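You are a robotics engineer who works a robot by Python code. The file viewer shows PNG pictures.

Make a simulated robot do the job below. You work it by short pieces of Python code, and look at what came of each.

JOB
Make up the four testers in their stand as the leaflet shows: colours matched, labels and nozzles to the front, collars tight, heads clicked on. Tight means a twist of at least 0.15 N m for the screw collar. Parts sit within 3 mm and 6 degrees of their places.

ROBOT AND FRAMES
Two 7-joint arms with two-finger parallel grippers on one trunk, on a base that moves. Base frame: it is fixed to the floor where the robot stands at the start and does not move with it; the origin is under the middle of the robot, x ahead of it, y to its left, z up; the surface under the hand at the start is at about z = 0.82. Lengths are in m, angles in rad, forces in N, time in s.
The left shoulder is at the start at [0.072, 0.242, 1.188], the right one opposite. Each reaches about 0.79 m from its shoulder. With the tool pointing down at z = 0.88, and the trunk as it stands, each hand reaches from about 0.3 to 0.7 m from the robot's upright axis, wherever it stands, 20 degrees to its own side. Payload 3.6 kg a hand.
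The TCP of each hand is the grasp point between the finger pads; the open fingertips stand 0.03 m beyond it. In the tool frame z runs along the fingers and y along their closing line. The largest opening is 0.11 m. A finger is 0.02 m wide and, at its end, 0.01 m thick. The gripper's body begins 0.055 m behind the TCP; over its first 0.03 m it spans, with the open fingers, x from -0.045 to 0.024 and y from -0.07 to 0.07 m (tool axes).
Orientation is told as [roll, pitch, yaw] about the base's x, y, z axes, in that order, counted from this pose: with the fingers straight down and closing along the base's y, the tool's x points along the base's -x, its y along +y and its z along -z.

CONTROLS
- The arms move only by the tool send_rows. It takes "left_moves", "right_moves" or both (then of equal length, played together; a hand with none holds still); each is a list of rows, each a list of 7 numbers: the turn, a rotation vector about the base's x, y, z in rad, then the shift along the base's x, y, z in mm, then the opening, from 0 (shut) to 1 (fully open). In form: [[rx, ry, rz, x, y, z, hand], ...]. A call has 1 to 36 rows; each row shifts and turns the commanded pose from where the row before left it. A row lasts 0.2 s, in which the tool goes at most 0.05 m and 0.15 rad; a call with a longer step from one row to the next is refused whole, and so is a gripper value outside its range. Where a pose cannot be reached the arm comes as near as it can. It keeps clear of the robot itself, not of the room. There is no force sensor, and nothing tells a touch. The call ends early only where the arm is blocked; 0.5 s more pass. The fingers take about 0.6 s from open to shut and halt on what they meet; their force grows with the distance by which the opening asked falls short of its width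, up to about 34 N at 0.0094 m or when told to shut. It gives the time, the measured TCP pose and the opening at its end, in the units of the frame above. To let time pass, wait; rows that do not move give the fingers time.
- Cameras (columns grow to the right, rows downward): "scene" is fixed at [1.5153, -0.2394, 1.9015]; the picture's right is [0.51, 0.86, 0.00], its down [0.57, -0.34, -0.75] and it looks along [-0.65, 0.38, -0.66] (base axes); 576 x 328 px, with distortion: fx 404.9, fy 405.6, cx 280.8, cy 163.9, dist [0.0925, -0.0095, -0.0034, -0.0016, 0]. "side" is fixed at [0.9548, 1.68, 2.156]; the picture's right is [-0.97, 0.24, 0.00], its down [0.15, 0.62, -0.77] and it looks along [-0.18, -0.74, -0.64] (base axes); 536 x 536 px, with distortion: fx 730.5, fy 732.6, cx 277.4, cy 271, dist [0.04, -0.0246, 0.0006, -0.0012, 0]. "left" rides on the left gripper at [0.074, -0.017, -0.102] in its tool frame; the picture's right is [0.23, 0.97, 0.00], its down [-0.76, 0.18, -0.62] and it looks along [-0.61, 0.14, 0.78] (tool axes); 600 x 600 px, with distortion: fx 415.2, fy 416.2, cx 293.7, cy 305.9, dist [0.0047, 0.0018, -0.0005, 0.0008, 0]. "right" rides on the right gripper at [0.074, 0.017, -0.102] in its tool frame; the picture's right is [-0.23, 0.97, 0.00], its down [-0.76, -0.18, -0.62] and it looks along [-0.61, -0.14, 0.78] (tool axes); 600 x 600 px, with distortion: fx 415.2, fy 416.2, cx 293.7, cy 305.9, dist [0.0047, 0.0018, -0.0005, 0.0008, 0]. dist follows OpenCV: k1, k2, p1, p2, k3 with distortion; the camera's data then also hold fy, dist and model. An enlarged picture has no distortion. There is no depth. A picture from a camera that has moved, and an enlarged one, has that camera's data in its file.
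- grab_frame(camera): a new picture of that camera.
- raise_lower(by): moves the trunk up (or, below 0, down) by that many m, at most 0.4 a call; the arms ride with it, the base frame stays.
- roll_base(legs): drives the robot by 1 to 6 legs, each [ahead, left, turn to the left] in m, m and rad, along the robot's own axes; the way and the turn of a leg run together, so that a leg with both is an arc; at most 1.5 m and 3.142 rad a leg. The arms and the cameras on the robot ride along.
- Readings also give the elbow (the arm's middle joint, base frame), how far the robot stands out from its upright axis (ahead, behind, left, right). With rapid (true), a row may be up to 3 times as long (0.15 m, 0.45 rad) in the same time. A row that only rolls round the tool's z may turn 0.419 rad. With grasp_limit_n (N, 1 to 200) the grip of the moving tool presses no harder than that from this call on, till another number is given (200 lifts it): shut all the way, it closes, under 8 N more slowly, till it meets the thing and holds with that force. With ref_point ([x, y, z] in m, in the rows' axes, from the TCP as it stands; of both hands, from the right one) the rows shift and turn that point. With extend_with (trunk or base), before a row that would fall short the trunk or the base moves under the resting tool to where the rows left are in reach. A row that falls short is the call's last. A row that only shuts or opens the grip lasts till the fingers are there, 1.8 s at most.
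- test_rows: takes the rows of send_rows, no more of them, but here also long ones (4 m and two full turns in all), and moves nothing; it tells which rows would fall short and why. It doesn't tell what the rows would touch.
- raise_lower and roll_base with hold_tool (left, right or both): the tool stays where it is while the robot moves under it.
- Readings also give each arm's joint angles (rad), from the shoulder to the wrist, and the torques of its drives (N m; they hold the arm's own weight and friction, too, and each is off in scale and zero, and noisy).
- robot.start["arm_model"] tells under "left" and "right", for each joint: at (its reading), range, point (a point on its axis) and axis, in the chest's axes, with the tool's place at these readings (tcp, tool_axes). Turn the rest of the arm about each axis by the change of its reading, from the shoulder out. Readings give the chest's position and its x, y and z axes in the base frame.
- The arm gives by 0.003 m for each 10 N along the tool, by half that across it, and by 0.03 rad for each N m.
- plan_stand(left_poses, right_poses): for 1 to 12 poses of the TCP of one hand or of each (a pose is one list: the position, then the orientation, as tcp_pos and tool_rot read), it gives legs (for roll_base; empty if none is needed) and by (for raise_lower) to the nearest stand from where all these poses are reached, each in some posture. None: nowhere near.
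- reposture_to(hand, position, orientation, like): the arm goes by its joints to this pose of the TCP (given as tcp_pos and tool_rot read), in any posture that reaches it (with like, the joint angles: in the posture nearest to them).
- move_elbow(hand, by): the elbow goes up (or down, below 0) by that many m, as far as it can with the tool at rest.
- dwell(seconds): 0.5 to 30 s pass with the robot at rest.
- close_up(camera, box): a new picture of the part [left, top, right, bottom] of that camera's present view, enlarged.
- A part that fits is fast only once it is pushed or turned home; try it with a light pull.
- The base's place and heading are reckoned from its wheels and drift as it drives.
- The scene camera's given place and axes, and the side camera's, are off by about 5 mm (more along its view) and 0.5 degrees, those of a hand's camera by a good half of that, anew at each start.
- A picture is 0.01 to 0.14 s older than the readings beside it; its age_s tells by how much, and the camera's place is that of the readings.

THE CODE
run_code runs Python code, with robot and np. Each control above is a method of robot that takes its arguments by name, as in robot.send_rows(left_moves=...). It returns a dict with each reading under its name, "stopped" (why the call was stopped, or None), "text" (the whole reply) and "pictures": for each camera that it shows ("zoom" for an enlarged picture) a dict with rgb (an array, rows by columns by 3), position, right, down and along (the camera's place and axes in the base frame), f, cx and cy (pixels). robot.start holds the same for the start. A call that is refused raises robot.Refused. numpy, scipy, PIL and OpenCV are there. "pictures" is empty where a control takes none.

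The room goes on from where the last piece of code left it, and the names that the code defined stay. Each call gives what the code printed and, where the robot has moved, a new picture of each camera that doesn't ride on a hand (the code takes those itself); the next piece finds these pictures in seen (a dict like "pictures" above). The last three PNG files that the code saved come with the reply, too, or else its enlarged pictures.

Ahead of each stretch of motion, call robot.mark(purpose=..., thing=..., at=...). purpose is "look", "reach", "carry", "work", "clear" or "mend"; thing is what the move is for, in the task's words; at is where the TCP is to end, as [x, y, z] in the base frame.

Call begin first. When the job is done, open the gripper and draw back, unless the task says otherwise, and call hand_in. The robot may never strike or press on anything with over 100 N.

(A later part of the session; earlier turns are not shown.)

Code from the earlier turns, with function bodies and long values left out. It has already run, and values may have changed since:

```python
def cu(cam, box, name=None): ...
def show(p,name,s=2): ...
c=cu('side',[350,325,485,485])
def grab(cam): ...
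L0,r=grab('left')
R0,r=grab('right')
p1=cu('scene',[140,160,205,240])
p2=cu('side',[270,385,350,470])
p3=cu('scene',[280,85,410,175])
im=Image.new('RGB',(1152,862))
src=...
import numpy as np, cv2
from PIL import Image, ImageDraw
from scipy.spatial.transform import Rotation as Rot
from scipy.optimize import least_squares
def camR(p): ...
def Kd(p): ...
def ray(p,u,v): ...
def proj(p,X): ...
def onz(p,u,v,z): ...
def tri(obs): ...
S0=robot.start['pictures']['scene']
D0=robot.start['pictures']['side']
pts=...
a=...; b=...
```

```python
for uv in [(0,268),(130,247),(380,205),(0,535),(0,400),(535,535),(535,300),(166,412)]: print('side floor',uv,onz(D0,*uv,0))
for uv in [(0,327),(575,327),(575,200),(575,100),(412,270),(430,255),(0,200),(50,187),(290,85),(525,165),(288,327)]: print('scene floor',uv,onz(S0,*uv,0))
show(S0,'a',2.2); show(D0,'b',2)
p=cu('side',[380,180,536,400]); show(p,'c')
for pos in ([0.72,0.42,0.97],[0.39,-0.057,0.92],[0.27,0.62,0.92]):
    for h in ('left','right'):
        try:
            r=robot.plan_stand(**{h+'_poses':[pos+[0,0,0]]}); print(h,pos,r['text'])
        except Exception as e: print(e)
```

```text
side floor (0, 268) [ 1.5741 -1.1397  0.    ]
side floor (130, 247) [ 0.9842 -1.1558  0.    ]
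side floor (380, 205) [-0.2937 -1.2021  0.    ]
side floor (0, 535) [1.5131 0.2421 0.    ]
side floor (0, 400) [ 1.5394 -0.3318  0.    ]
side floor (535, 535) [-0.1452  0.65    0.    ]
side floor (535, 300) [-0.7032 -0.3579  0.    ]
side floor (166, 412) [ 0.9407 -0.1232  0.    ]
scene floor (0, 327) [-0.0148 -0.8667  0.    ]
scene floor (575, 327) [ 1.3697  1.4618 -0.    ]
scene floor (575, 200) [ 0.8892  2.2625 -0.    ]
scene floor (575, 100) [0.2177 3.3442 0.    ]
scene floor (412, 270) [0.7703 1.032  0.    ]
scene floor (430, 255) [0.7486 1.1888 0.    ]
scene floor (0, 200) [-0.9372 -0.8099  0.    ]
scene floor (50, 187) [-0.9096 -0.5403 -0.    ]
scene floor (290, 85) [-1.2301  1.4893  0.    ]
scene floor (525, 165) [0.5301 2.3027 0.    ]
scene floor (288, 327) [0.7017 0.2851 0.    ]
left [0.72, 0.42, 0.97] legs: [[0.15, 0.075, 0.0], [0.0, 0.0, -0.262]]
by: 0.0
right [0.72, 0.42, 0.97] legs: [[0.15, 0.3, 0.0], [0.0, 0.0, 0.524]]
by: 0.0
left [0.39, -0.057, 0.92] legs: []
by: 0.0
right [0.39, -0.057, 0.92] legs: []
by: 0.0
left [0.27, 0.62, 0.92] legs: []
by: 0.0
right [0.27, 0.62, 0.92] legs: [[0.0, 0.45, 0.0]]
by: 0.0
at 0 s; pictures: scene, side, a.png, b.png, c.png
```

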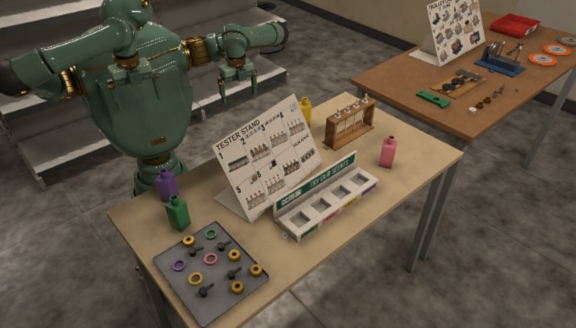

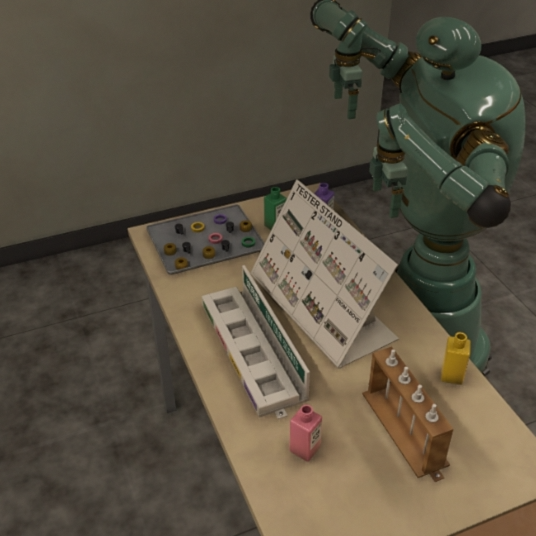

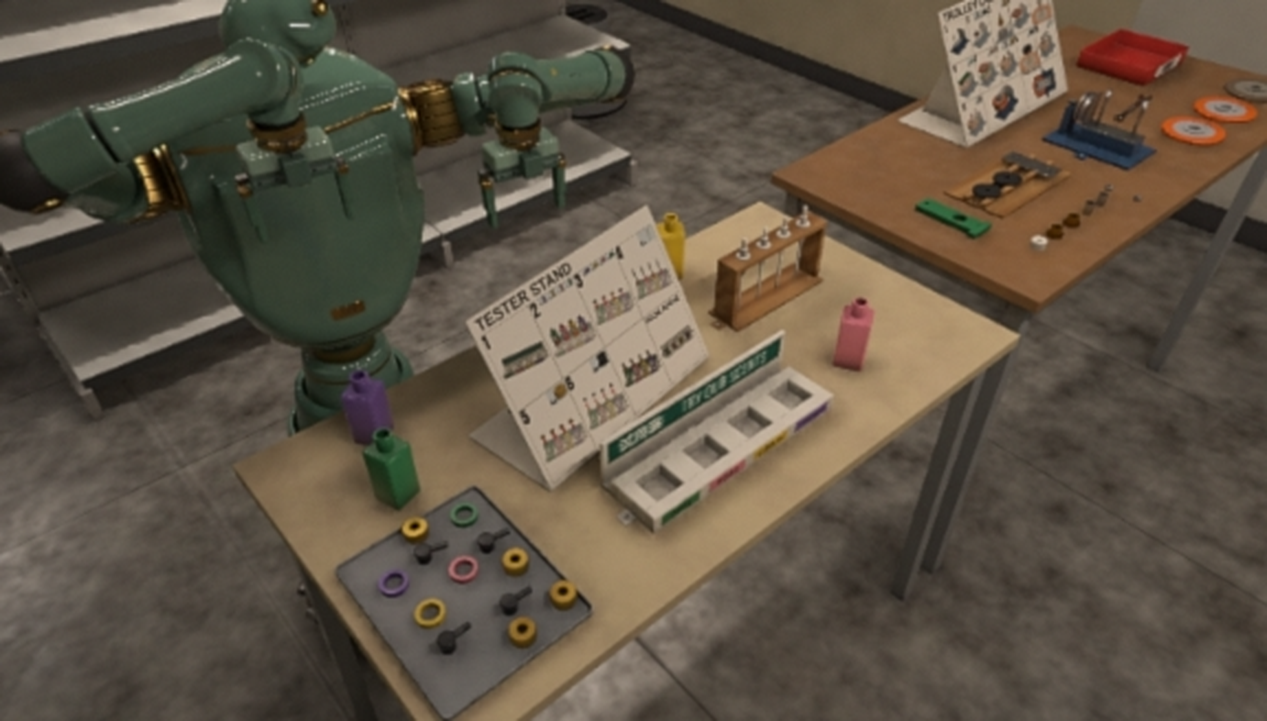

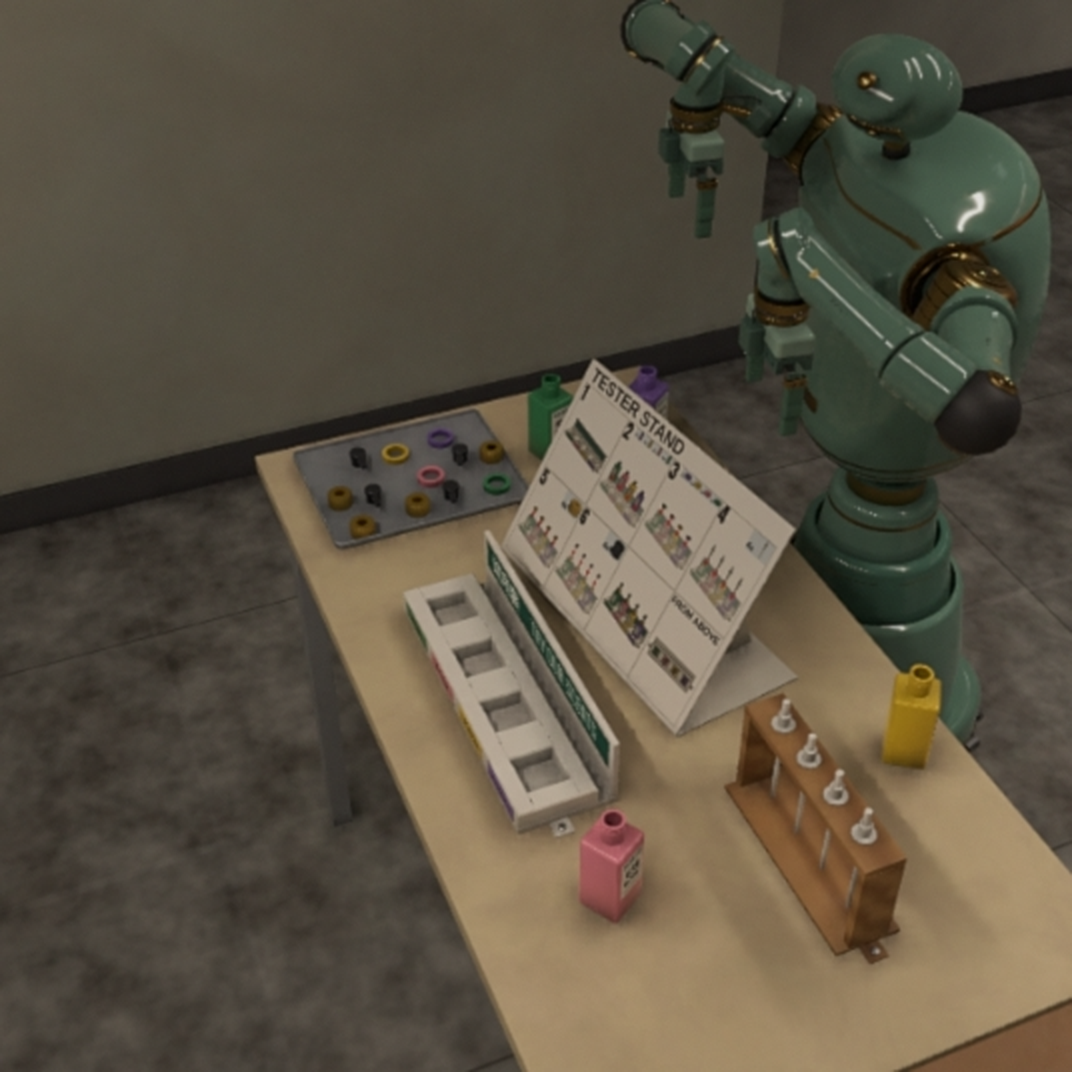

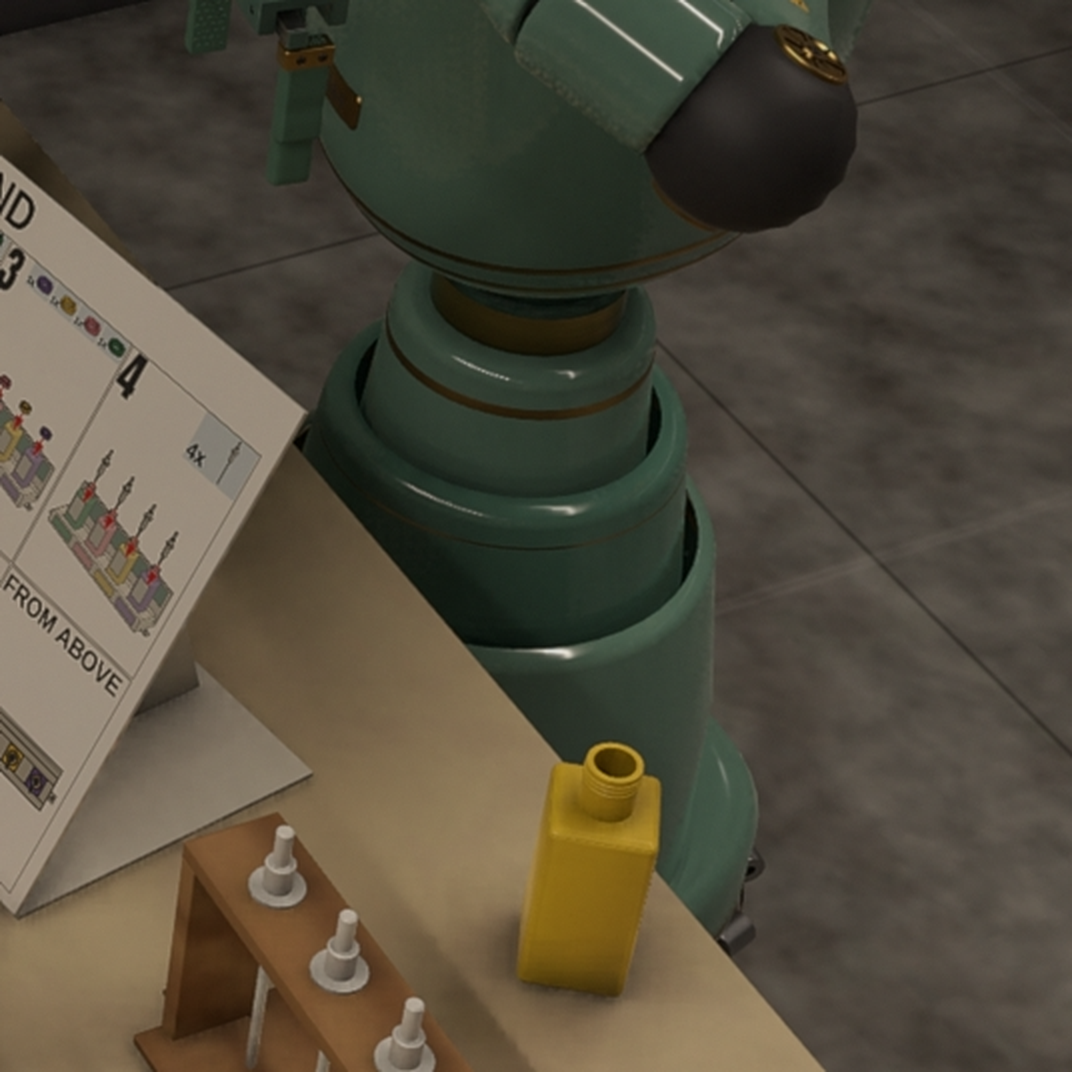

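```python
import time, pickle
SZ={'scene':(576,328),'side':(536,536),'left':(600,600),'right':(600,600)}
def mosaic(cam, box, zoom=6, base=None):
    W,H=SZ[cam]; tw,th=W/zoom,H/zoom
    l,t,r,b=box
    nx=max(1,int(np.ceil((r-l-tw)/(tw*0.85)))+1); ny=max(1,int(np.ceil((b-t-th)/(th*0.85)))+1)
    xs=np.linspace(l,r-tw,nx) if nx>1 else [(l+r-tw)/2]; ys=np.linspace(t,b-th,ny) if ny>1 else [(t+b-th)/2]
    tiles=[]
    for y in ys:
        for x in xs:
            x=min(max(x,0),W-tw); y=min(max(y,0),H-th)
            tiles.append(cu(cam,[float(x),float(y),float(x+tw),float(y+th)]))
    if len(tiles)==1: 
        tiles[0]['cam']=cam; return tiles[0]
    f=float(np.median([q['f'] for q in tiles]))
    x0=min(-q['cx']/q['f']*f for q in tiles); y0=min(-q['cy']/q['f']*f for q in tiles)
    x1=max((q['rgb'].shape[1]-q['cx'])/q['f']*f for q in tiles); y1=max((q['rgb'].shape[0]-q['cy'])/q['f']*f for q in tiles)
    Wm,Hm=int(x1-x0),int(y1-y0); acc=np.zeros((Hm,Wm,3),np.float32); wt=np.zeros((Hm,Wm),np.float32)
    for q in tiles:
        s=f/q['f']; M=np.array([[s,0,-x0-s*q['cx']],[0,s,-y0-s*q['cy']]])
        h,w=q['rgb'].shape[:2]; ww=np.minimum.outer(np.minimum(np.arange(h),np.arange(h)[::-1]),np.minimum(np.arange(w),np.arange(w)[::-1])).astype(np.float32)
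        wq=cv2.warpAffine(ww,M,(Wm,Hm)); acc+=cv2.warpAffine(q['rgb'].astype(np.float32),M,(Wm,Hm),flags=cv2.INTER_CUBIC,borderMode=cv2.BORDER_REPLICATE)*wq[...,None]; wt+=wq
    q=tiles[0]
    return dict(cam=cam,rgb=np.clip(acc/np.maximum(wt,1e-6)[...,None],0,255).astype(np.uint8),position=q['position'],right=q['right'],down=q['down'],along=q['along'],f=f,cx=-x0,cy=-y0)
t=time.time()
q=cu('scene',[200,100,296,154.6]); print({k:v for k,v in q.items() if k!='rgb'},q['rgb'].shape,time.time()-t)
q=cu('scene',[100,200,196,254.6]); print({k:v for k,v in q.items() if k!='rgb'},q['rgb'].shape,time.time()-t)
MS=mosaic('scene',[100,45,470,328]); print(MS['rgb'].shape,time.time()-t)
MD=mosaic('side',[120,60,536,500]); print(MD['rgb'].shape,time.time()-t)
MR=mosaic('right',[100,60,560,400],zoom=3); ML=mosaic('left',[60,110,600,400],zoom=3); print(MR['rgb'].shape,ML['rgb'].shape,time.time()-t)
show(MS,'a',0.6); show(MR,'b',1); show(ML,'c',0.8)
```

```text
{'position': array([ 1.5153, -0.2394,  1.9015]), 'right': array([0.5108, 0.8597, 0.    ]), 'down': array([ 0.5678, -0.3374, -0.7509]), 'along': array([-0.6455,  0.3836, -0.6604]), 'f': 2432.6, 'cx': 483.8, 'cy': 381.7, 'age_s': 0.054} (326, 576, 3) 1.2009825706481934
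{'position': array([ 1.5153, -0.2394,  1.9015]), 'right': array([0.5108, 0.8597, 0.    ]), 'down': array([ 0.5678, -0.3374, -0.7509]), 'along': array([-0.6455,  0.3836, -0.6604]), 'f': 2432.6, 'cx': 1073.3, 'cy': -214.3, 'age_s': 0.054} (326, 576, 3) 2.139740228652954
(1681, 2197, 3) 39.617756605148315
(2631, 2492, 3) 108.75611019134521
(1018, 1378, 3) (869, 1617, 3) 132.2994740009308
at 0 s; pictures: a.png, b.png, c.png
```

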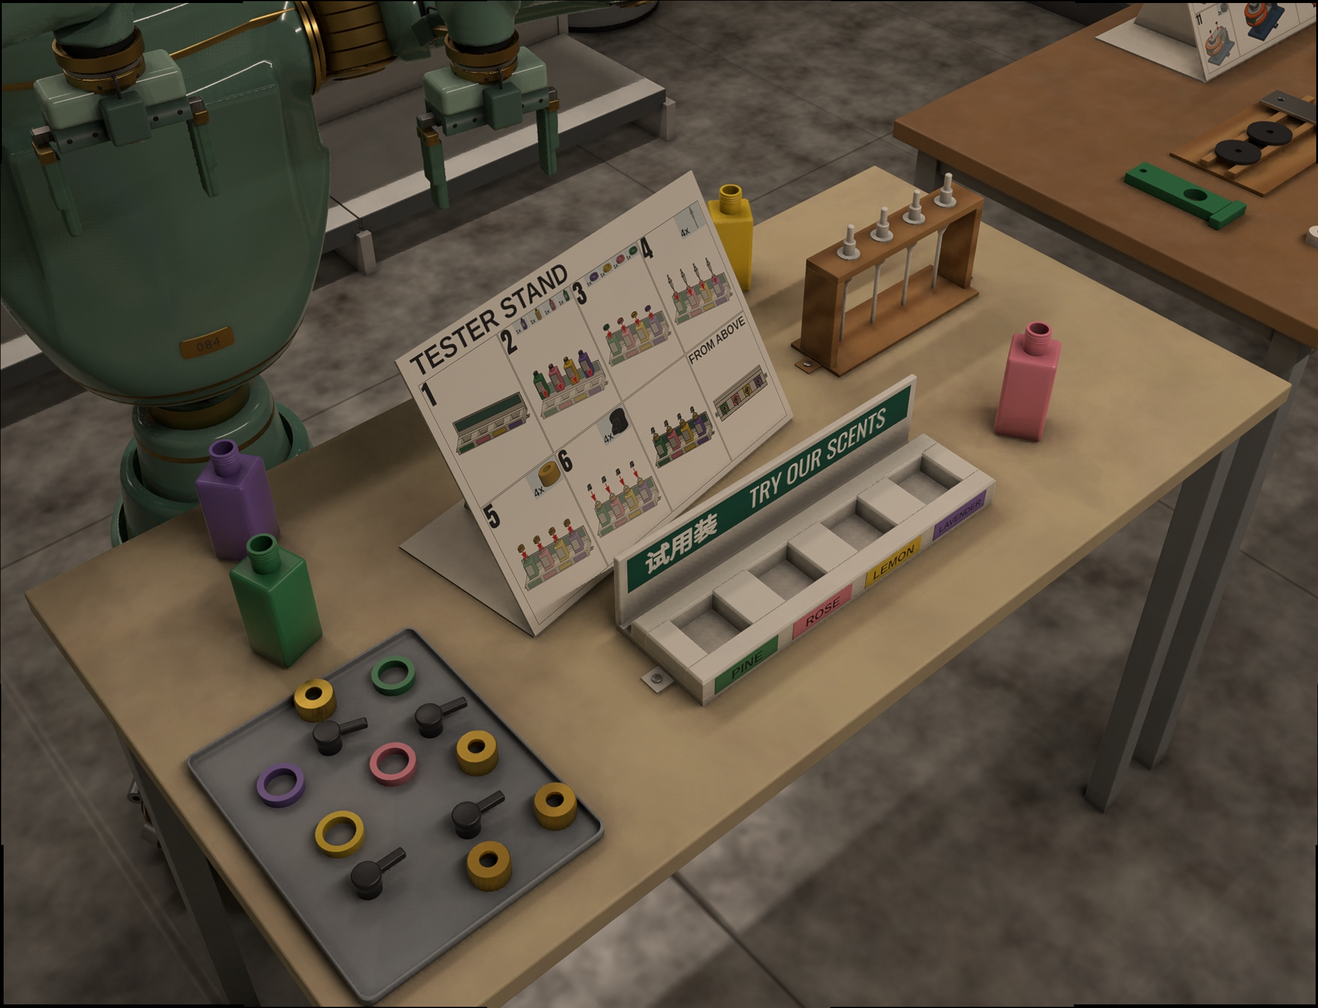

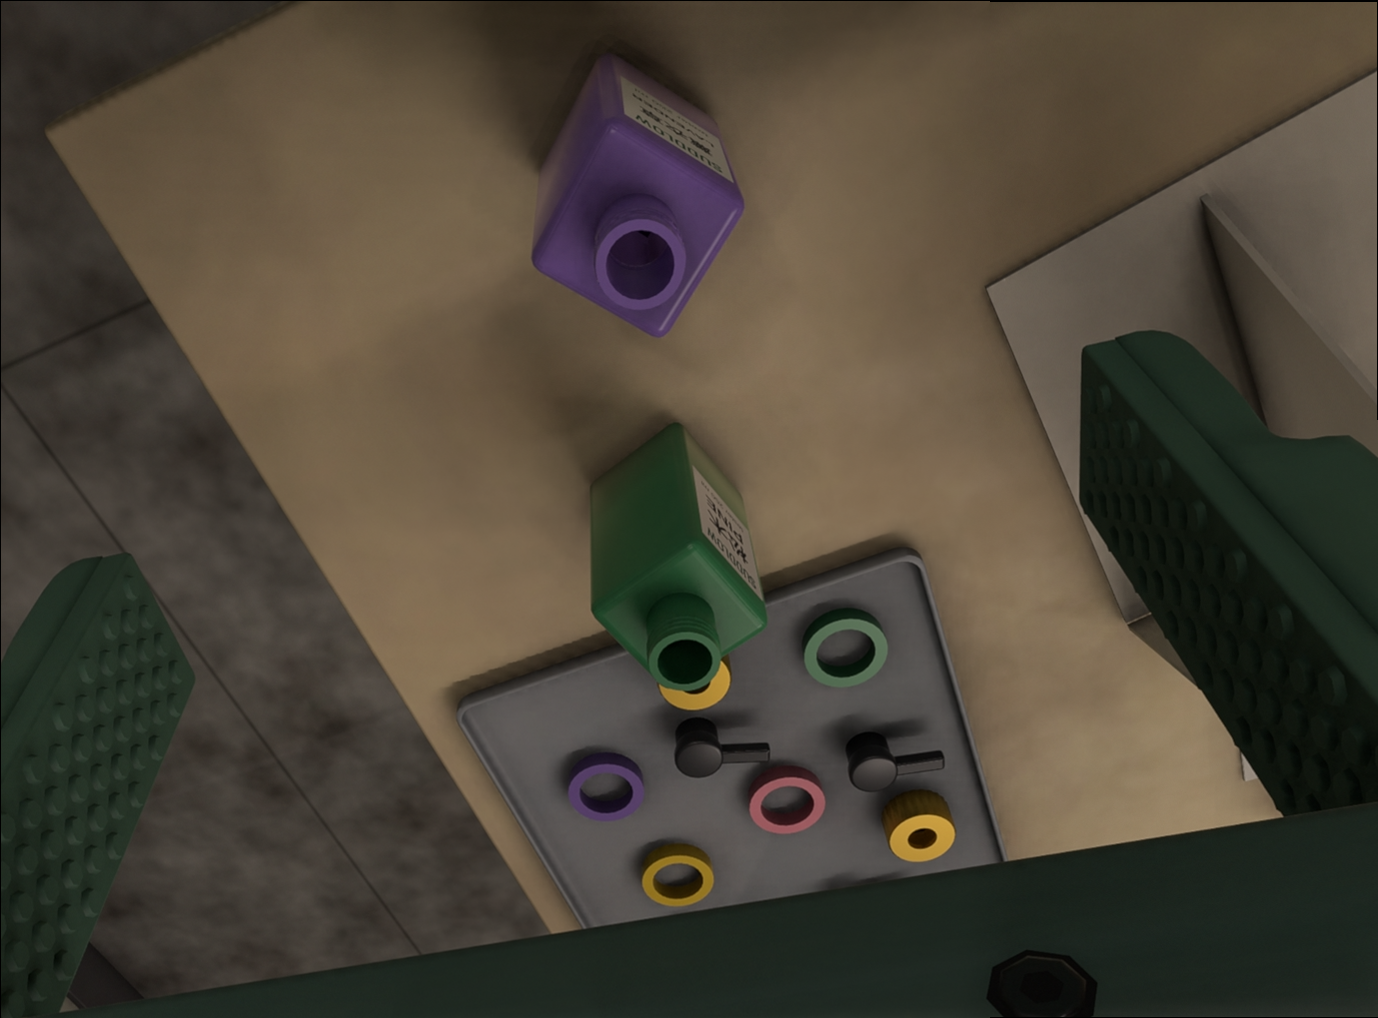

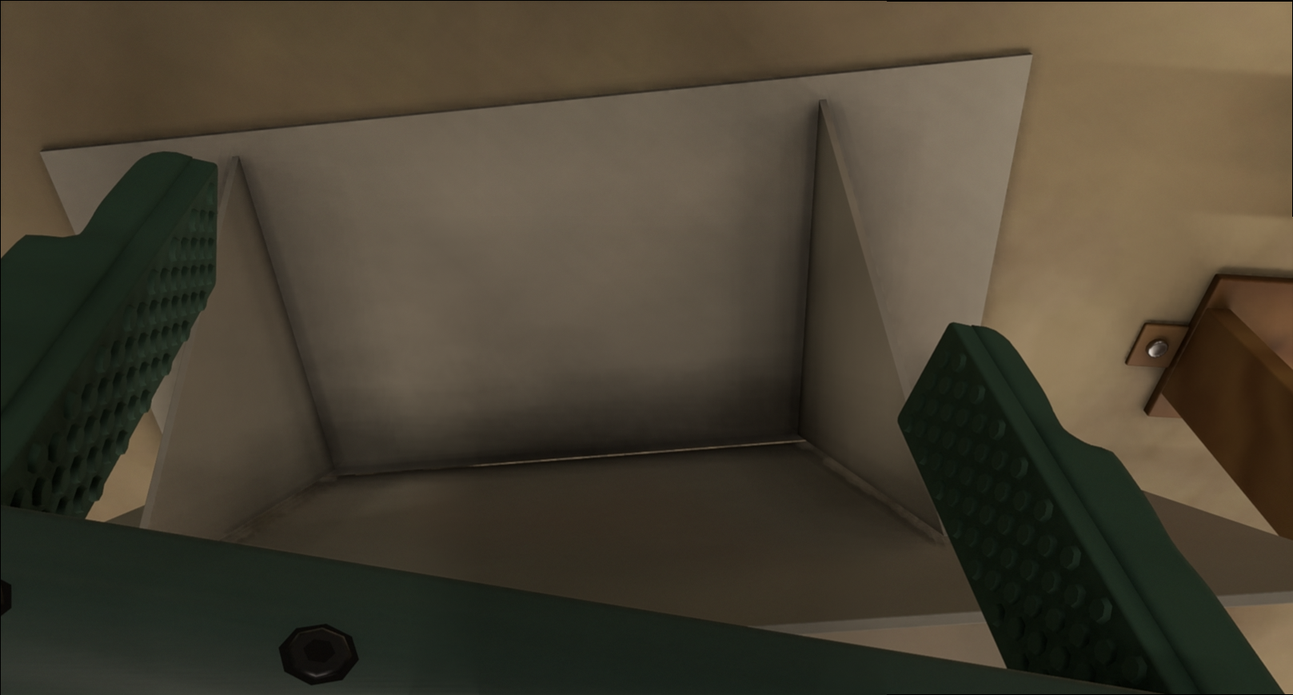

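```python
def crop(p,box,name=None,s=1):
    im=Image.fromarray(p['rgb']).crop(box)
    if s!=1: im=im.resize((int(im.width*s),int(im.height*s)),Image.BICUBIC)
    if name: im.save(name+'.png')
    return im
show(MD,'a',0.5)
pickle.dump(dict(MS=MS,MD=MD,MR=MR,ML=ML,S0=S0,D0=D0,L0=L0,R0=R0),open('start.pkl','wb'))
```

```text
at 0 s; pictures: a.png
```

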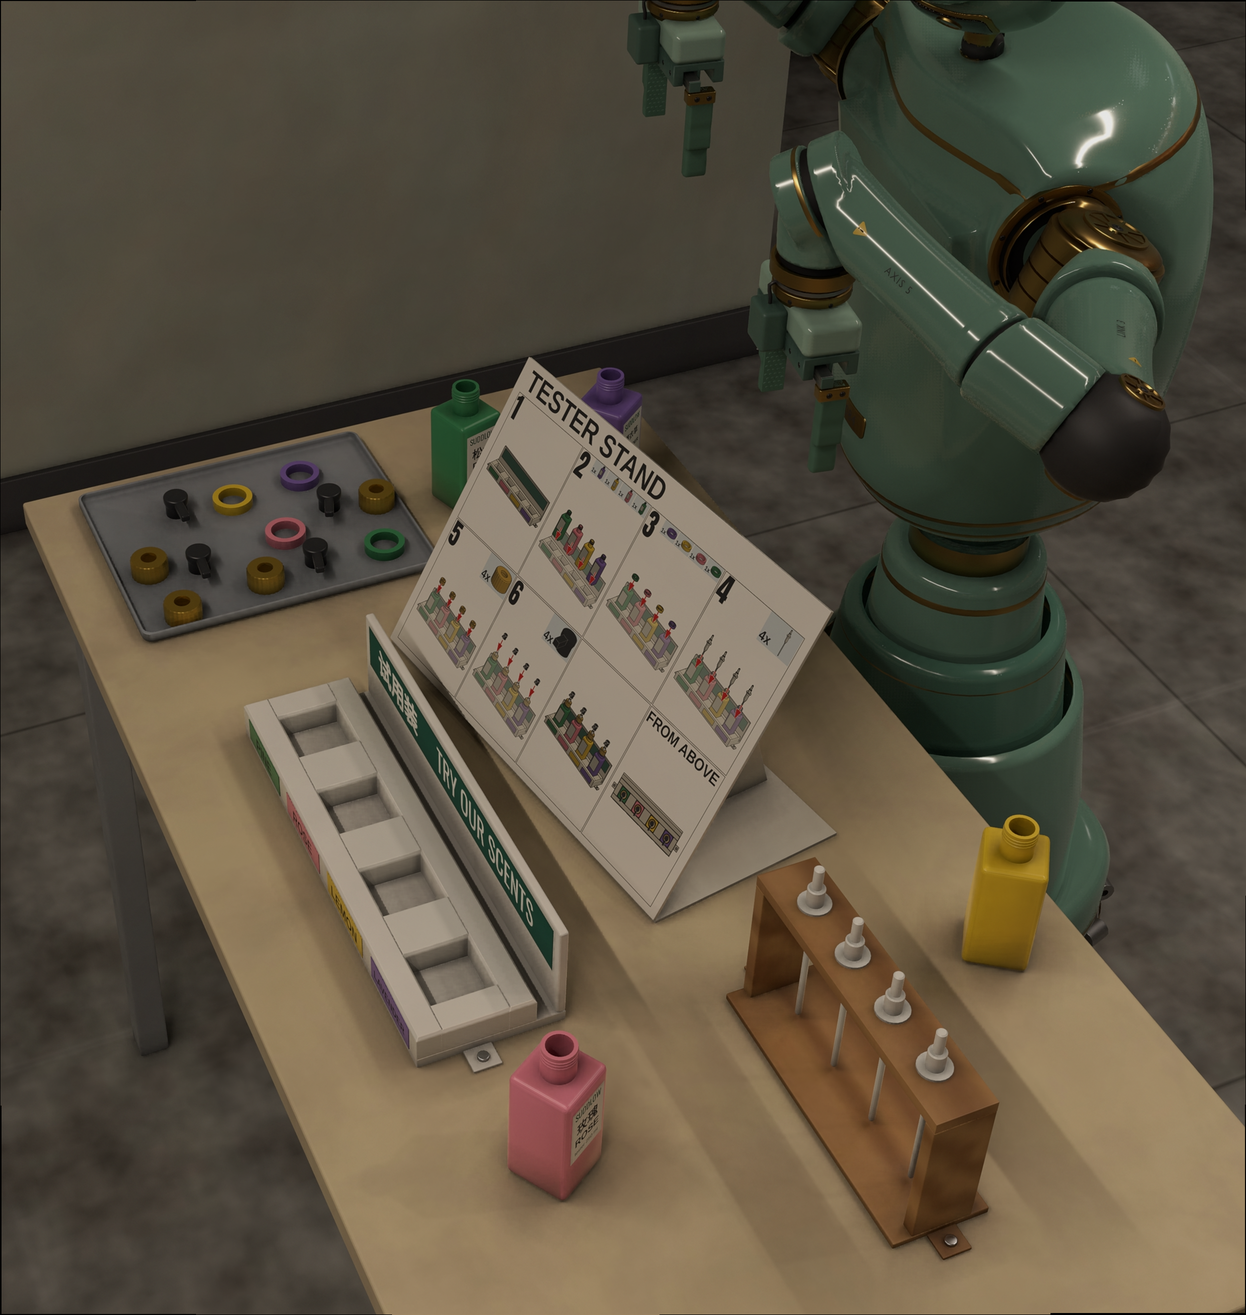

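```python
PIC=dict(S=MS,D=MD,R=MR,L=ML)
sc=dict(S=0.6,D=0.5,R=1,L=0.8)
g={
'mP':dict(S=(224.5,447),D=(610.5,375),R=(640,264)),
'mG':dict(S=(261.5,542),D=(465,386.5),R=(684,660)),
'mK':dict(S=(1038,329.5),D=(560,1046)),
'mY':dict(S=(730.5,191),D=(1021,826)),
'rP':dict(S=(280.5,781),D=(299.5,472.5),R=(606,792)),
'rY':dict(S=(339,830.5),D=(232,496),R=(678,880.5)),
'rK':dict(S=(392.5,760.5),D=(285,530),R=(787.5,805)),
'rG':dict(S=(393,672.5),D=(385,541),R=(846,652)),
'c1':dict(S=(313.5,692.5),D=(376,488)),
'c2':dict(S=(477,745.5),D=(265,567.5),R=(921.5,837.5)),
'c3':dict(S=(555,799),D=(182,600.5)),
'c4':dict(S=(488,859),D=(148.5,558)),
'p1':dict(S=(850.5,227),D=(819,870)),
'p2':dict(S=(884,209.5),D=(858,922)),
'p3':dict(S=(916.5,192),D=(899,976)),
'p4':dict(S=(948,176),D=(942,1033)),
'lfa':dict(S=(400,546),R=(987,287),L=(41,151)),
'lfb':dict(D=(836,833),L=(1031,54)),
'scr':dict(S=(807,364.5),L=(1157,349)),
'tb1':dict(S=(26,595),R=(46,131)),
'lx1':dict(S=(484,505),D=(450,520)),
'lx2':dict(S=(685,356.5),D=(649.5,707)),
}
obs={k:{c:(np.array(uv)+0.5)/sc[c]-0.5 for c,uv in v.items()} for k,v in g.items()}
def sheet(items,name,half=22,s=4,ncol=8,gain=1.5):
    n=len(items); W=2*half*s; nr=(n+ncol-1)//ncol
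    im=Image.new('RGB',(ncol*W,nr*W)); 
    for i,(lab,p,uv) in enumerate(items):
        M=np.array([[s,0,W/2-s*uv[0]],[0,s,W/2-s*uv[1]]],float)
        t=cv2.warpAffine(p['rgb'],M,(W,W),flags=cv2.INTER_CUBIC); t=np.clip(t*float(gain),0,255).astype(np.uint8)
        t=Image.fromarray(t); d=ImageDraw.Draw(t); c=W//2
        for a,b in ((-14,-4),(4,14)):
            d.line([c+a,c,c+b,c],fill=(0,255,255)); d.line([c,c+a,c,c+b],fill=(0,255,255))
        d.text((3,3),lab,fill=(255,255,255)); d.rectangle([0,0,W-1,W-1],outline=(0,0,0)); im.paste(t,((i%ncol)*W,(i//ncol)*W))
    im.save(name+'.png')
items=[(k+c,PIC[c],uv) for k,v in obs.items() for c,uv in v.items() if k[0] in 'plst']
sheet(items,'a',half=20,s=4)
fing=[('Rf+ D',MD,(694*2,172*2)),('Rf- D',MD,(654*2,112*2)),('Lf+ D',MD,(822*2,468*2)),('Lf- D',MD,(771*2,385*2)),
('Rf+ S',MS,(210/.6,190/.6)),('Rf- S',MS,(68/.6,232/.6)),('Lf+ S',MS,(549/.6,170/.6)),('Lf- S',MS,(439/.6,204/.6))]
sheet(fing,'b',half=36,s=4,ncol=4,gain=2)
print([(f[0],np.round(f[2],1)) for f in fing])
```

```text
[('Rf+ D', array([1388,  344])), ('Rf- D', array([1308,  224])), ('Lf+ D', array([1644,  936])), ('Lf- D', array([1542,  770])), ('Rf+ S', array([350. , 316.7])), ('Rf- S', array([113.3, 386.7])), ('Lf+ S', array([915. , 283.3])), ('Lf- S', array([731.7, 340. ]))]
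at 0 s; pictures: a.png, b.png
```

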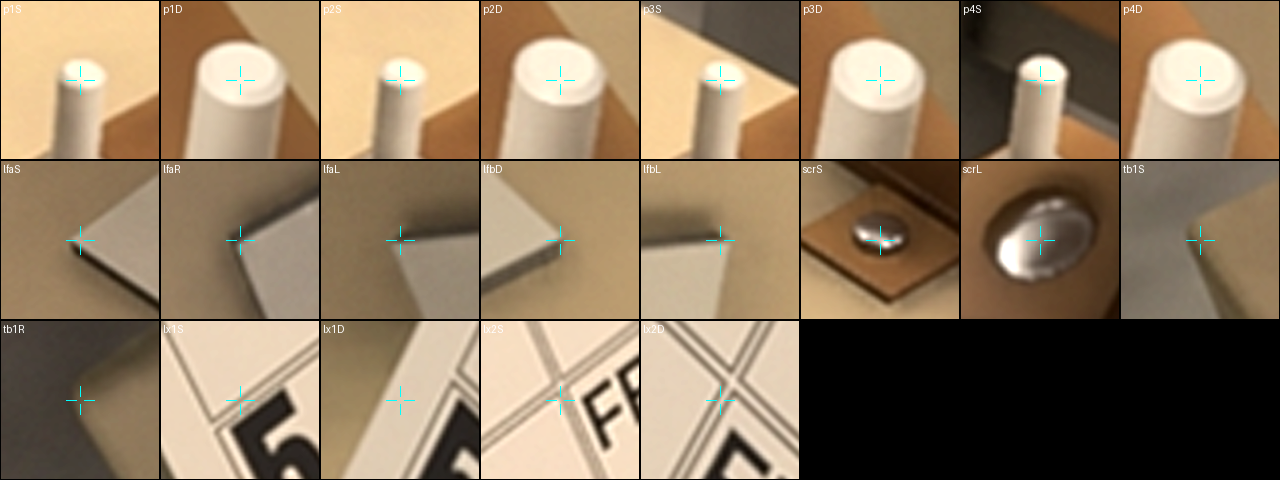

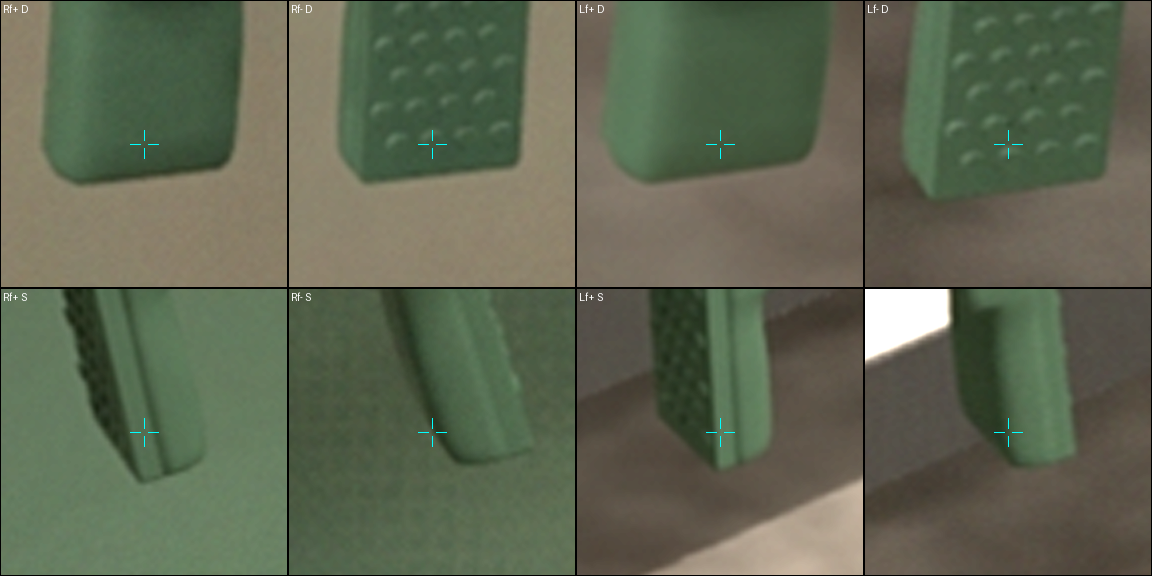

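```python
src2=r'''
from scipy.ndimage import map_coordinates, gaussian_filter
def fimg(p,sig=0.8):
    if '_f' not in p:
        a=np.sqrt(p['rgb'].astype(np.float32)+2)*16
        p['_f']=np.stack([cv2.GaussianBlur(a[...,i],(0,0),sig) for i in range(3)])
    return p['_f']
def edge_search(p,uv,nrm,rng,step=0.5,minmag=1.2,pol=0,near=0.5):
    F=fimg(p); ts=np.arange(-rng-1,rng+1+1e-6,step)
    P=uv[:,None,:]+ts[None,:,None]*nrm[:,None,:]; tg=np.c_[-nrm[:,1],nrm[:,0]]
    V=0
    for o in (-1,0,1):
        Q=P+o*tg[:,None,:]
        V=V+np.stack([map_coordinates(F[i],[Q[...,1],Q[...,0]],order=1,mode='nearest') for i in range(3)],-1)/3
    Gv=(V[:,2:]-V[:,:-2])/(2*step); G=np.linalg.norm(Gv,axis=-1); t=ts[1:-1]
    if pol: G=G*(np.sign(Gv.sum(-1))==pol)
    Gw=G*(1-near*(t/(rng+1))**2)[None]
    loc=np.zeros_like(G,bool); loc[:,1:-1]=(G[:,1:-1]>=G[:,:-2])&(G[:,1:-1]>=G[:,2:])
    k=np.argmax(Gw*loc,1); k=np.clip(k,1,len(t)-2); i=np.arange(len(k))
    a,b,c=G[i,k-1],G[i,k],G[i,k+1]; d=np.clip(0.5*(a-c)/np.minimum(a-2*b+c,-1e-6),-1,1)
    off=t[k]+d*step; H,W=F.shape[1:]
    ok=(b>minmag)&loc[i,k]&(uv[:,0]>4)&(uv[:,1]>4)&(uv[:,0]<W-5)&(uv[:,1]<H-5)
    return uv+off[:,None]*nrm, ok, b
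def circ(c,r,a0=0,a1=2*np.pi,n=48,R=None):
    a=np.linspace(a0,a1,n); P=np.c_[r*np.cos(a),r*np.sin(a),0*a]
    return np.array(c)+(P if R is None else P@R.T)
def seg(a,b,n=12,t0=0,t1=1):
    return np.array(a)+np.linspace(t0,t1,n)[:,None]*(np.array(b)-np.array(a))
def normals(uv):
    t=np.gradient(uv,axis=0); t/=np.linalg.norm(t,axis=1)[:,None]+1e-12; return np.c_[t[:,1],-t[:,0]]
def fit_model(model,x0,rngs=(8,5,3,2),prior=None,minmag=1.2,fs=0.7):
    """model(x)-> list of (pic, Nx3 curve). returns x, info"""
    x=np.array(x0,float)
    for rg in rngs:
        data=[]
        for p,C in model(x):
            uv=proj(p,C); nr=normals(uv); e,ok,m=edge_search(p,uv,nr,rg,minmag=minmag); data.append((e,nr,ok))
        def res(y):
            r=[(((proj(p,C)-e)*nr).sum(1))[ok] for (p,C),(e,nr,ok) in zip(model(y),data)]
            r=np.concatenate(r)
            return r
        def res2(y):
            r=res(y); s=max(fs,rg/4); r=np.sign(r)*s*np.sqrt(np.log1p((r/s)**2))
            return r if prior is None else np.r_[r,prior(y)]
        s=least_squares(res2,x,x_scale='jac',diff_step=None); x=s.x
    r=res(x); return x,dict(n=len(r),tot=sum(len(d[2]) for d in data),med=round(float(np.median(np.abs(r))),2),inl=round(float((np.abs(r)<1).mean()),2),data=data)
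def overlay(p,curves,pad=25,size=400,gain=1.4,col=(0,255,255),box=None,dots=True):
    uvs=[proj(p,C) for C in curves]
    if box is None:
        A=np.vstack(uvs); lo=A.min(0)-pad; hi=A.max(0)+pad
    else: lo=np.array(box[:2],float); hi=np.array(box[2:],float)
    c=(lo+hi)/2; s=size/max(hi-lo)
    M=np.array([[s,0,size/2-s*c[0]],[0,s,size/2-s*c[1]]]); t=cv2.warpAffine(p['rgb'],M,(size,size),flags=cv2.INTER_CUBIC)
    t=Image.fromarray(np.clip(t*float(gain),0,255).astype(np.uint8)); d=ImageDraw.Draw(t)
    for uv in uvs:
        q=(uv-c)*s+size/2
        if dots:
            for a in q: d.ellipse([a[0]-0.8,a[1]-0.8,a[0]+0.8,a[1]+0.8],fill=col)
        else: d.line([tuple(a) for a in q],fill=col)
    return t
def tile(ims,name,ncol=4):
    w=max(i.width for i in ims); h=max(i.height for i in ims); nr=(len(ims)+ncol-1)//ncol
    im=Image.new('RGB',(w*min(ncol,len(ims)),h*nr))
    for i,t in enumerate(ims): im.paste(t,((i%ncol)*w,(i//ncol)*h))
    im.save(name+'.png')
'''
open('vt2.py','w').write(src2); exec(src2)
ims=[]
for k,v in obs.items():
    if k[0] not in 'mrc': continue
    z,r0={'m':(0.953,[0.0100,0.0130]),'r':(0.832,[0.0140,0.0195]),'c':(0.845,[0.0070,0.018])}[k[0]]
    for c,uv in v.items():
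        p=PIC[c]; X=onz(p,*uv,z)
        mod=lambda x:[(p,circ([x[0],x[1],z],x[2])),(p,circ([x[0],x[1],z],x[3]))]
        x,inf=fit_model(mod,[X[0],X[1],*r0],rngs=(5,3,2,2))
        u2=proj(p,[x[0],x[1],z])[0]; print(k,c,np.round(u2-uv,1),np.round(x[2:]*1000,2),inf['n'],inf['med']); v[c]=u2
        ims.append(overlay(p,[C for _,C in mod(x)],pad=8,size=160))
tile(ims,'a',8)
fc=[('R-+',MR,(130,553)),('R--',MR,(195,679)),('R++',MR,(1082,349)),('R+-',MR,(1080,508)),('L-+',ML,(272.5,206)),('L--',ML,(270,355)),('L++',ML,(1187.5,402.5)),('L+-',ML,(1121,524))]
sheet(fc,'b',half=20,s=4,gain=2.5)
```

```text
mP S [-3.9  1.4] [9.79 9.79] 96 0.09
mP D [-0.5 -1. ] [ 9.99 13.33] 93 0.06
mP R [-0.3  1. ] [10.13 13.31] 96 0.06
mG S [-1.2  2.6] [ 9.81 13.17] 96 0.11
mG D [ 0.5 -0.4] [10.01 13.33] 95 0.07
mG R [0.4 1.6] [ 9.99 13.34] 96 0.1
mK S [ 1.5 -2. ] [9.86 9.86] 96 0.1
mK D [-2.  -1.4] [10.06 13.23] 96 0.05
mY S [-0.5 -2.2] [9.78 9.78] 96 0.09
mY D [1.2 1.3] [10.01 13.28] 96 0.05
rP S [-1.1  1.5] [14.04 19.97] 96 0.1
rP D [-0.8 -1.3] [14.12 20.09] 96 0.08
rP R [-0.3  0.7] [14.08 20.12] 96 0.05
rY S [-0.1  1. ] [14.07 20.05] 96 0.1
rY D [-0.2 -0.3] [14.14 20.14] 96 0.06
rY R [-0.5  0.3] [14.03 20.17] 96 0.04
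rK S [-0.3  0.8] [14.04 20.04] 96 0.11
rK D [-0.3 -1.5] [14.13 20.17] 96 0.08
rK R [-0.7  0.5] [14.05 20.2 ] 96 0.04
rG S [-0.6 -0.2] [14.07 20.02] 96 0.08
rG D [-2.  -1.1] [14.13 20.03] 96 0.11
rG R [-0.7  1.2] [14.08 20.15] 96 0.06
c1 S [-0.5  1.6] [ 7.41 17.02] 96 0.09
c1 D [-0.4  0.8] [ 7.59 17.02] 94 0.14
c2 S [-1.8  0.9] [ 7.51 17.04] 96 0.08
c2 D [-0.8 -0.6] [ 7.63 17.01] 96 0.13
c2 R [0.4 0.7] [ 7.4  17.13] 96 0.07
c3 S [-1.1  0.6] [ 7.55 17.04] 95 0.1
c3 D [-0.7  0.5] [ 7.63 16.92] 92 0.13
c4 S [-0.   0.3] [ 7.57 17.07] 96 0.09
c4 D [-0.7 -1.3] [ 7.63 17.08] 92 0.14
at 0 s; pictures: a.png, b.png
```

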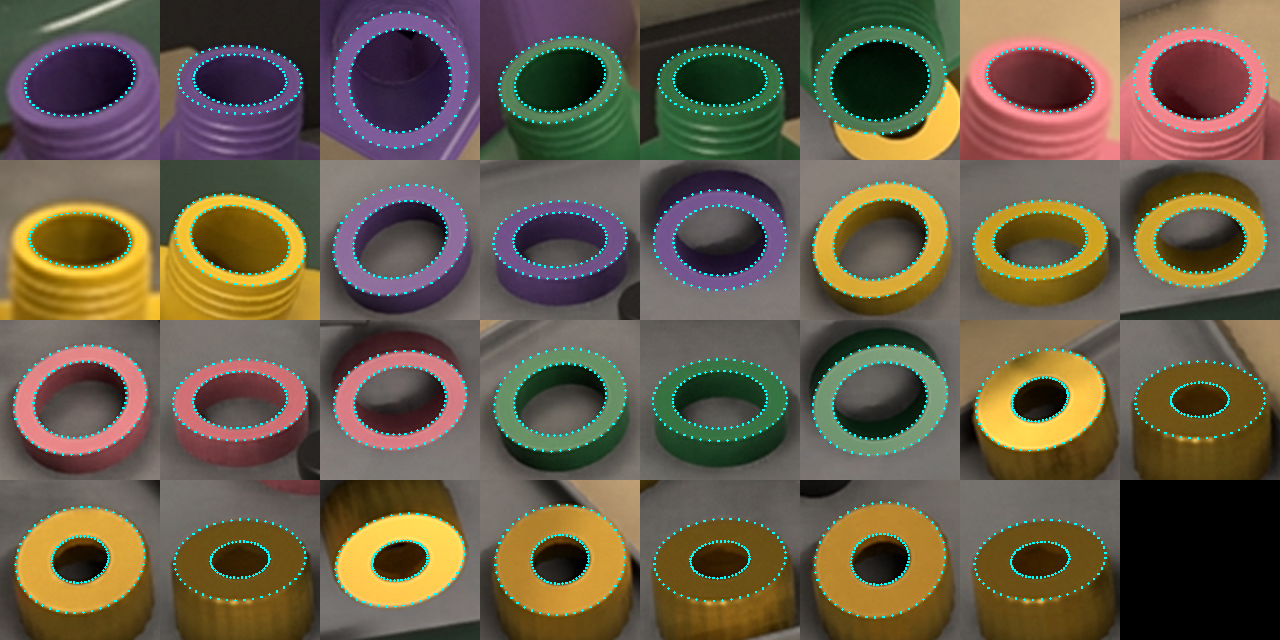

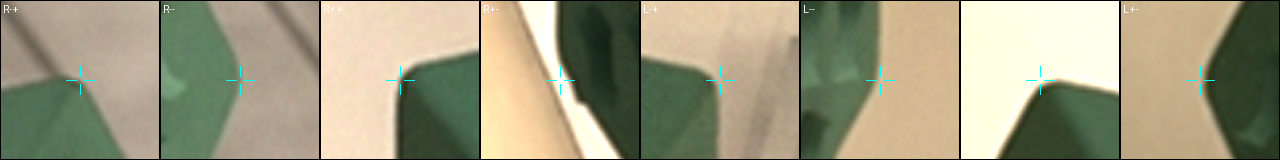

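```python
corr={('p1','S'):(0.7,-1.7),('p1','D'):(0.2,-2.0),('p2','S'):(0.7,-1.7),('p2','D'):(-0.3,-3.0),('p3','S'):(0.5,-1.4),('p3','D'):(-0.8,-2.3),('p4','S'):(0.7,-2.2),('p4','D'):(-0.7,-2.0),
('lfa','S'):(-1.5,0.3),('lfa','R'):(-0.7,-0.7),('lfa','L'):(-1.5,1.5),('lfb','D'):(1,-1),('lfb','L'):(2.5,1),('scr','S'):(0,-2),('scr','L'):(1.5,0),('tb1','S'):(-2.5,-2.5),('tb1','R'):(0,-1),
('lx1','S'):(-6.5,6),('lx1','D'):(13.7,-6.5),('lx2','S'):(-0.5,-4.5),('lx2','D'):(3.3,-4.5)}
obs2={k:{c:uv+np.array(corr.get((k,c),(0,0))) for c,uv in v.items()} for k,v in obs.items()}
R_DOWN=np.diag([-1.,1.,-1.])
def toolR(rpy): return Rot.from_euler('xyz',rpy).as_matrix()@R_DOWN
st=robot.start
TL=(np.array(st['left_tcp_pos']),toolR(st['left_tool_rot'])); TR=(np.array(st['right_tcp_pos']),toolR(st['right_tool_rot']))
for h,T,p in (('L',TL,ML),('R',TR,MR)):
    print(h,T[1].T@(p['position']-T[0])); print((T[1].T@camR(p)).T)
fobs=[('R','D',(1,-1),(1308+22,224+5.25)),('R','D',(-1,-1),(1308-17,224+9.75)),('L','D',(-1,-1),(1542-18.75,770+13.75)),('L','D',(1,-1),(1542+24,770+8.25)),
('R','S',(-1,1),(350-.75,316.7+12.75)),('R','S',(1,1),(350-12.75,316.7-5)),('R','S',(-1,-1),(113.3+25.5,386.7+5)),('L','S',(-1,1),(915-.25,283.3+9.75)),('L','S',(1,1),(915-15.75,283.3-4.75)),('L','S',(-1,-1),(731.7+17,340+5.25)),
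('R','R',(1,-1),(129,551)),('R','R',(-1,-1),(196,679)),('R','R',(1,1),(1081.5,346)),('R','R',(-1,1),(1079.5,509)),('L','L',(1,-1),(272,204)),('L','L',(-1,-1),(270,354)),('L','L',(1,1),(1188,402)),('L','L',(-1,1),(1121,523))]
def adj(p,d):
    q=dict(p); R=camR(p); q['position']=p['position']+R@d[:3]; R2=R@Rot.from_rotvec(d[3:]).as_matrix(); q['right'],q['down'],q['along']=R2.T; return q
names=list(obs2); X0=np.array([tri([(PIC[c],*uv) for c,uv in obs2[k].items()])[0] for k in names])
cams='SDRL'
def unpack(x): return {c:x[6*i:6*i+6] for i,c in enumerate(cams)},x[24:27],x[27:33],x[33:].reshape(-1,3)
def resid(x,verb=False):
    d,fg,tc,X=unpack(x); P={c:adj(PIC[c],d[c]) for c in cams}; r=[]
    for k,Xk in zip(names,X):
        s=0.25 if k[0] in 'mrc' else 0.6 if k[0]=='p' or k[:2]=='lx' else 1.3
        for c,uv in obs2[k].items():
            e=proj(P[c],Xk)[0]-uv; r+=list(e/s)
            if verb: print(k,c,np.round(e,2),end='; ')
        if verb: print(np.round(Xk,4))
    for h,c,(sx,sy),uv in fobs:
        T=TL if h=='L' else TR; Xf=T[0]+(tc[:3] if h=='L' else tc[3:])+T[1]@np.array([sx*fg[0],sy*fg[1],fg[2]])
        e=proj(P[c],Xf)[0]-uv; r+=list(e/(1.5 if c in 'RL' else 0.8))
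        if verb: print(h,c,sx,sy,np.round(e,1))
    for grp in 'mrcp':
        z=np.array([Xk[2] for k,Xk in zip(names,X) if k[0]==grp]); r+=list((z-z.mean())/0.0002)
    z=np.array([Xk[2] for k,Xk in zip(names,X) if k[:2]=='lf']); r+=list((z-z.mean())/0.0005)
    for c in 'SD': r+=list(d[c]/np.array([.004,.004,.008,.006,.006,.006]))
    for c in 'RL': r+=list(d[c]/np.array([.0025,.0025,.004,.0045,.0045,.0045]))
    r+=list((fg-[0.01,0.055,0.03])/[0.001,0.0003,0.002]); r+=list(tc/0.0007)
    return np.array(r)
x0=np.r_[np.zeros(24),0.01,0.055,0.03,np.zeros(6),X0.ravel()]
s=least_squares(resid,x0,loss='soft_l1',x_scale=0.001); resid(s.x,True); d,fg,tc,X=unpack(s.x); print(d,fg,tc,s.cost)
cov=np.linalg.inv(s.jac.T@s.jac); print(np.sqrt(np.diag(cov))[33:].reshape(-1,3)[:4])
CAL={c:d[c].copy() for c in cams}; PT=dict(zip(names,X))
```

```text
L [ 0.0728 -0.0182 -0.1033]
[[ 0.2274  0.9738 -0.0023]
 [-0.7625  0.1766 -0.6225]
 [-0.6058  0.1433  0.7826]]
R [ 0.0742  0.0164 -0.1039]
[[-0.228   0.9737 -0.0021]
 [-0.7621 -0.1798 -0.622 ]
 [-0.606  -0.1402  0.7831]]
mP S [0.04 0.11]; mP D [ 0.01 -0.06]; mP R [ 0.01 -0.03]; [ 0.3931 -0.0527  0.955 ]
mG S [0.08 0.03]; mG D [ 0.06 -0.03]; mG R [-0.04  0.03]; [ 0.5371 -0.0651  0.955 ]
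mK S [0.03 0.04]; mK D [ 0.02 -0.01]; [0.6629 0.7462 0.955 ]
mY S [ 0.01 -0.05]; mY D [-0.01 -0.01]; [0.2609 0.6222 0.9549]
rP S [-0.07 -0.07]; rP D [-0.07  0.07]; rP R [ 0.   -0.01]; [ 0.6966 -0.1279  0.8339]
rY S [-0.01 -0.  ]; rY D [0.01 0.04]; rY R [-0.02  0.01]; [ 0.7697 -0.1028  0.8339]
rK S [-0.05 -0.07]; rK D [-0.06  0.07]; rK R [-0.02  0.01]; [ 0.7272 -0.0359  0.8339]
rG S [-0.11 -0.04]; rG D [-0.05  0.02]; rG R [ 0.07 -0.  ]; [0.6355 0.0041 0.8338]
c1 S [-0.05 -0.09]; c1 D [-0.07  0.04]; [ 0.6284 -0.0694  0.8434]
c2 S [ 0.02 -0.02]; c2 D [-0.02 -0.02]; c2 R [-0.01 -0.02]; [0.7579 0.0312 0.8434]
c3 S [0.05 0.1 ]; c3 D [ 0.09 -0.02]; [0.8423 0.0637 0.8435]
c4 S [0.09 0.08]; c4 D [ 0.09 -0.1 ]; [ 0.8648 -0.0098  0.8434]
p1 S [-0.16 -0.09]; p1 D [-0.06  0.11]; [0.4441 0.6608 0.9913]
p2 S [-0.23 -0.32]; p2 D [-0.13  0.13]; [0.435  0.7148 0.9913]
p3 S [-0.01 -0.03]; p3 D [-0.01  0.01]; [0.4259 0.769  0.9913]
p4 S [-0.18 -0.28]; p4 D [-0.1   0.09]; [0.4167 0.8233 0.9913]
lfa S [-0.97 -0.45]; lfa R [0.13 0.42]; lfa L [ 0.28 -0.04]; [0.4761 0.0783 0.8225]
lfb D [0.36 0.31]; lfb L [-0.3   0.06]; [0.3406 0.4757 0.8227]
scr S [-0.04  0.04]; scr L [0.02 0.02]; [0.4525 0.6074 0.8241]
tb1 S [0.08 0.01]; tb1 R [-0.05  0.01]; [ 0.3373 -0.2658  0.818 ]
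lx1 S [0.03 0.04]; lx1 D [ 0.03 -0.03]; [0.5905 0.1266 0.9454]
lx2 S [0.34 0.43]; lx2 D [ 0.21 -0.24]; [0.493  0.4123 0.9451]
R D 1 -1 [ 0.1 -0.2]
R D -1 -1 [-0.4 -0.3]
L D -1 -1 [-0.   0.3]
L D 1 -1 [ 0.4 -0.1]
R S -1 1 [-0.2  0. ]
R S 1 1 [0.3 1.4]
R S -1 -1 [ 0.2 -1.5]
L S -1 1 [-0.5  0.1]
L S 1 1 [0.2 0.6]
L S -1 -1 [ 0.2 -0.2]
R R 1 -1 [0.2 0.9]
R R -1 -1 [-0.1  0. ]
R R 1 1 [0.3 0.7]
R R -1 1 [-0.6 -5.1]
L L 1 -1 [ 0.3 -0.7]
L L -1 -1 [-0.5  1. ]
L L 1 1 [ 0.2 -1.1]
L L -1 1 [-0.2  1. ]
{'S': array([ 0.0027,  0.0058,  0.014 ,  0.0101, -0.0057,  0.0109]), 'D': array([ 0.0014,  0.004 , -0.0016, -0.0011, -0.0014, -0.0058]), 'R': array([-0.0014,  0.0001,  0.0026, -0.0015,  0.0009, -0.0014]), 'L': array([-0.0034,  0.0018, -0.0027, -0.0049, -0.0012, -0.0008])} [0.0097 0.0557 0.0292] [ 0.0006 -0.0001  0.0004 -0.0013  0.0002 -0.0002] 20.724828262466005
[[0.001  0.0007 0.0018]
 [0.0011 0.0008 0.0018]
 [0.0014 0.0017 0.0019]
 [0.0011 0.0013 0.0018]]
at 0 s; pictures: none, as the robot has not moved
```

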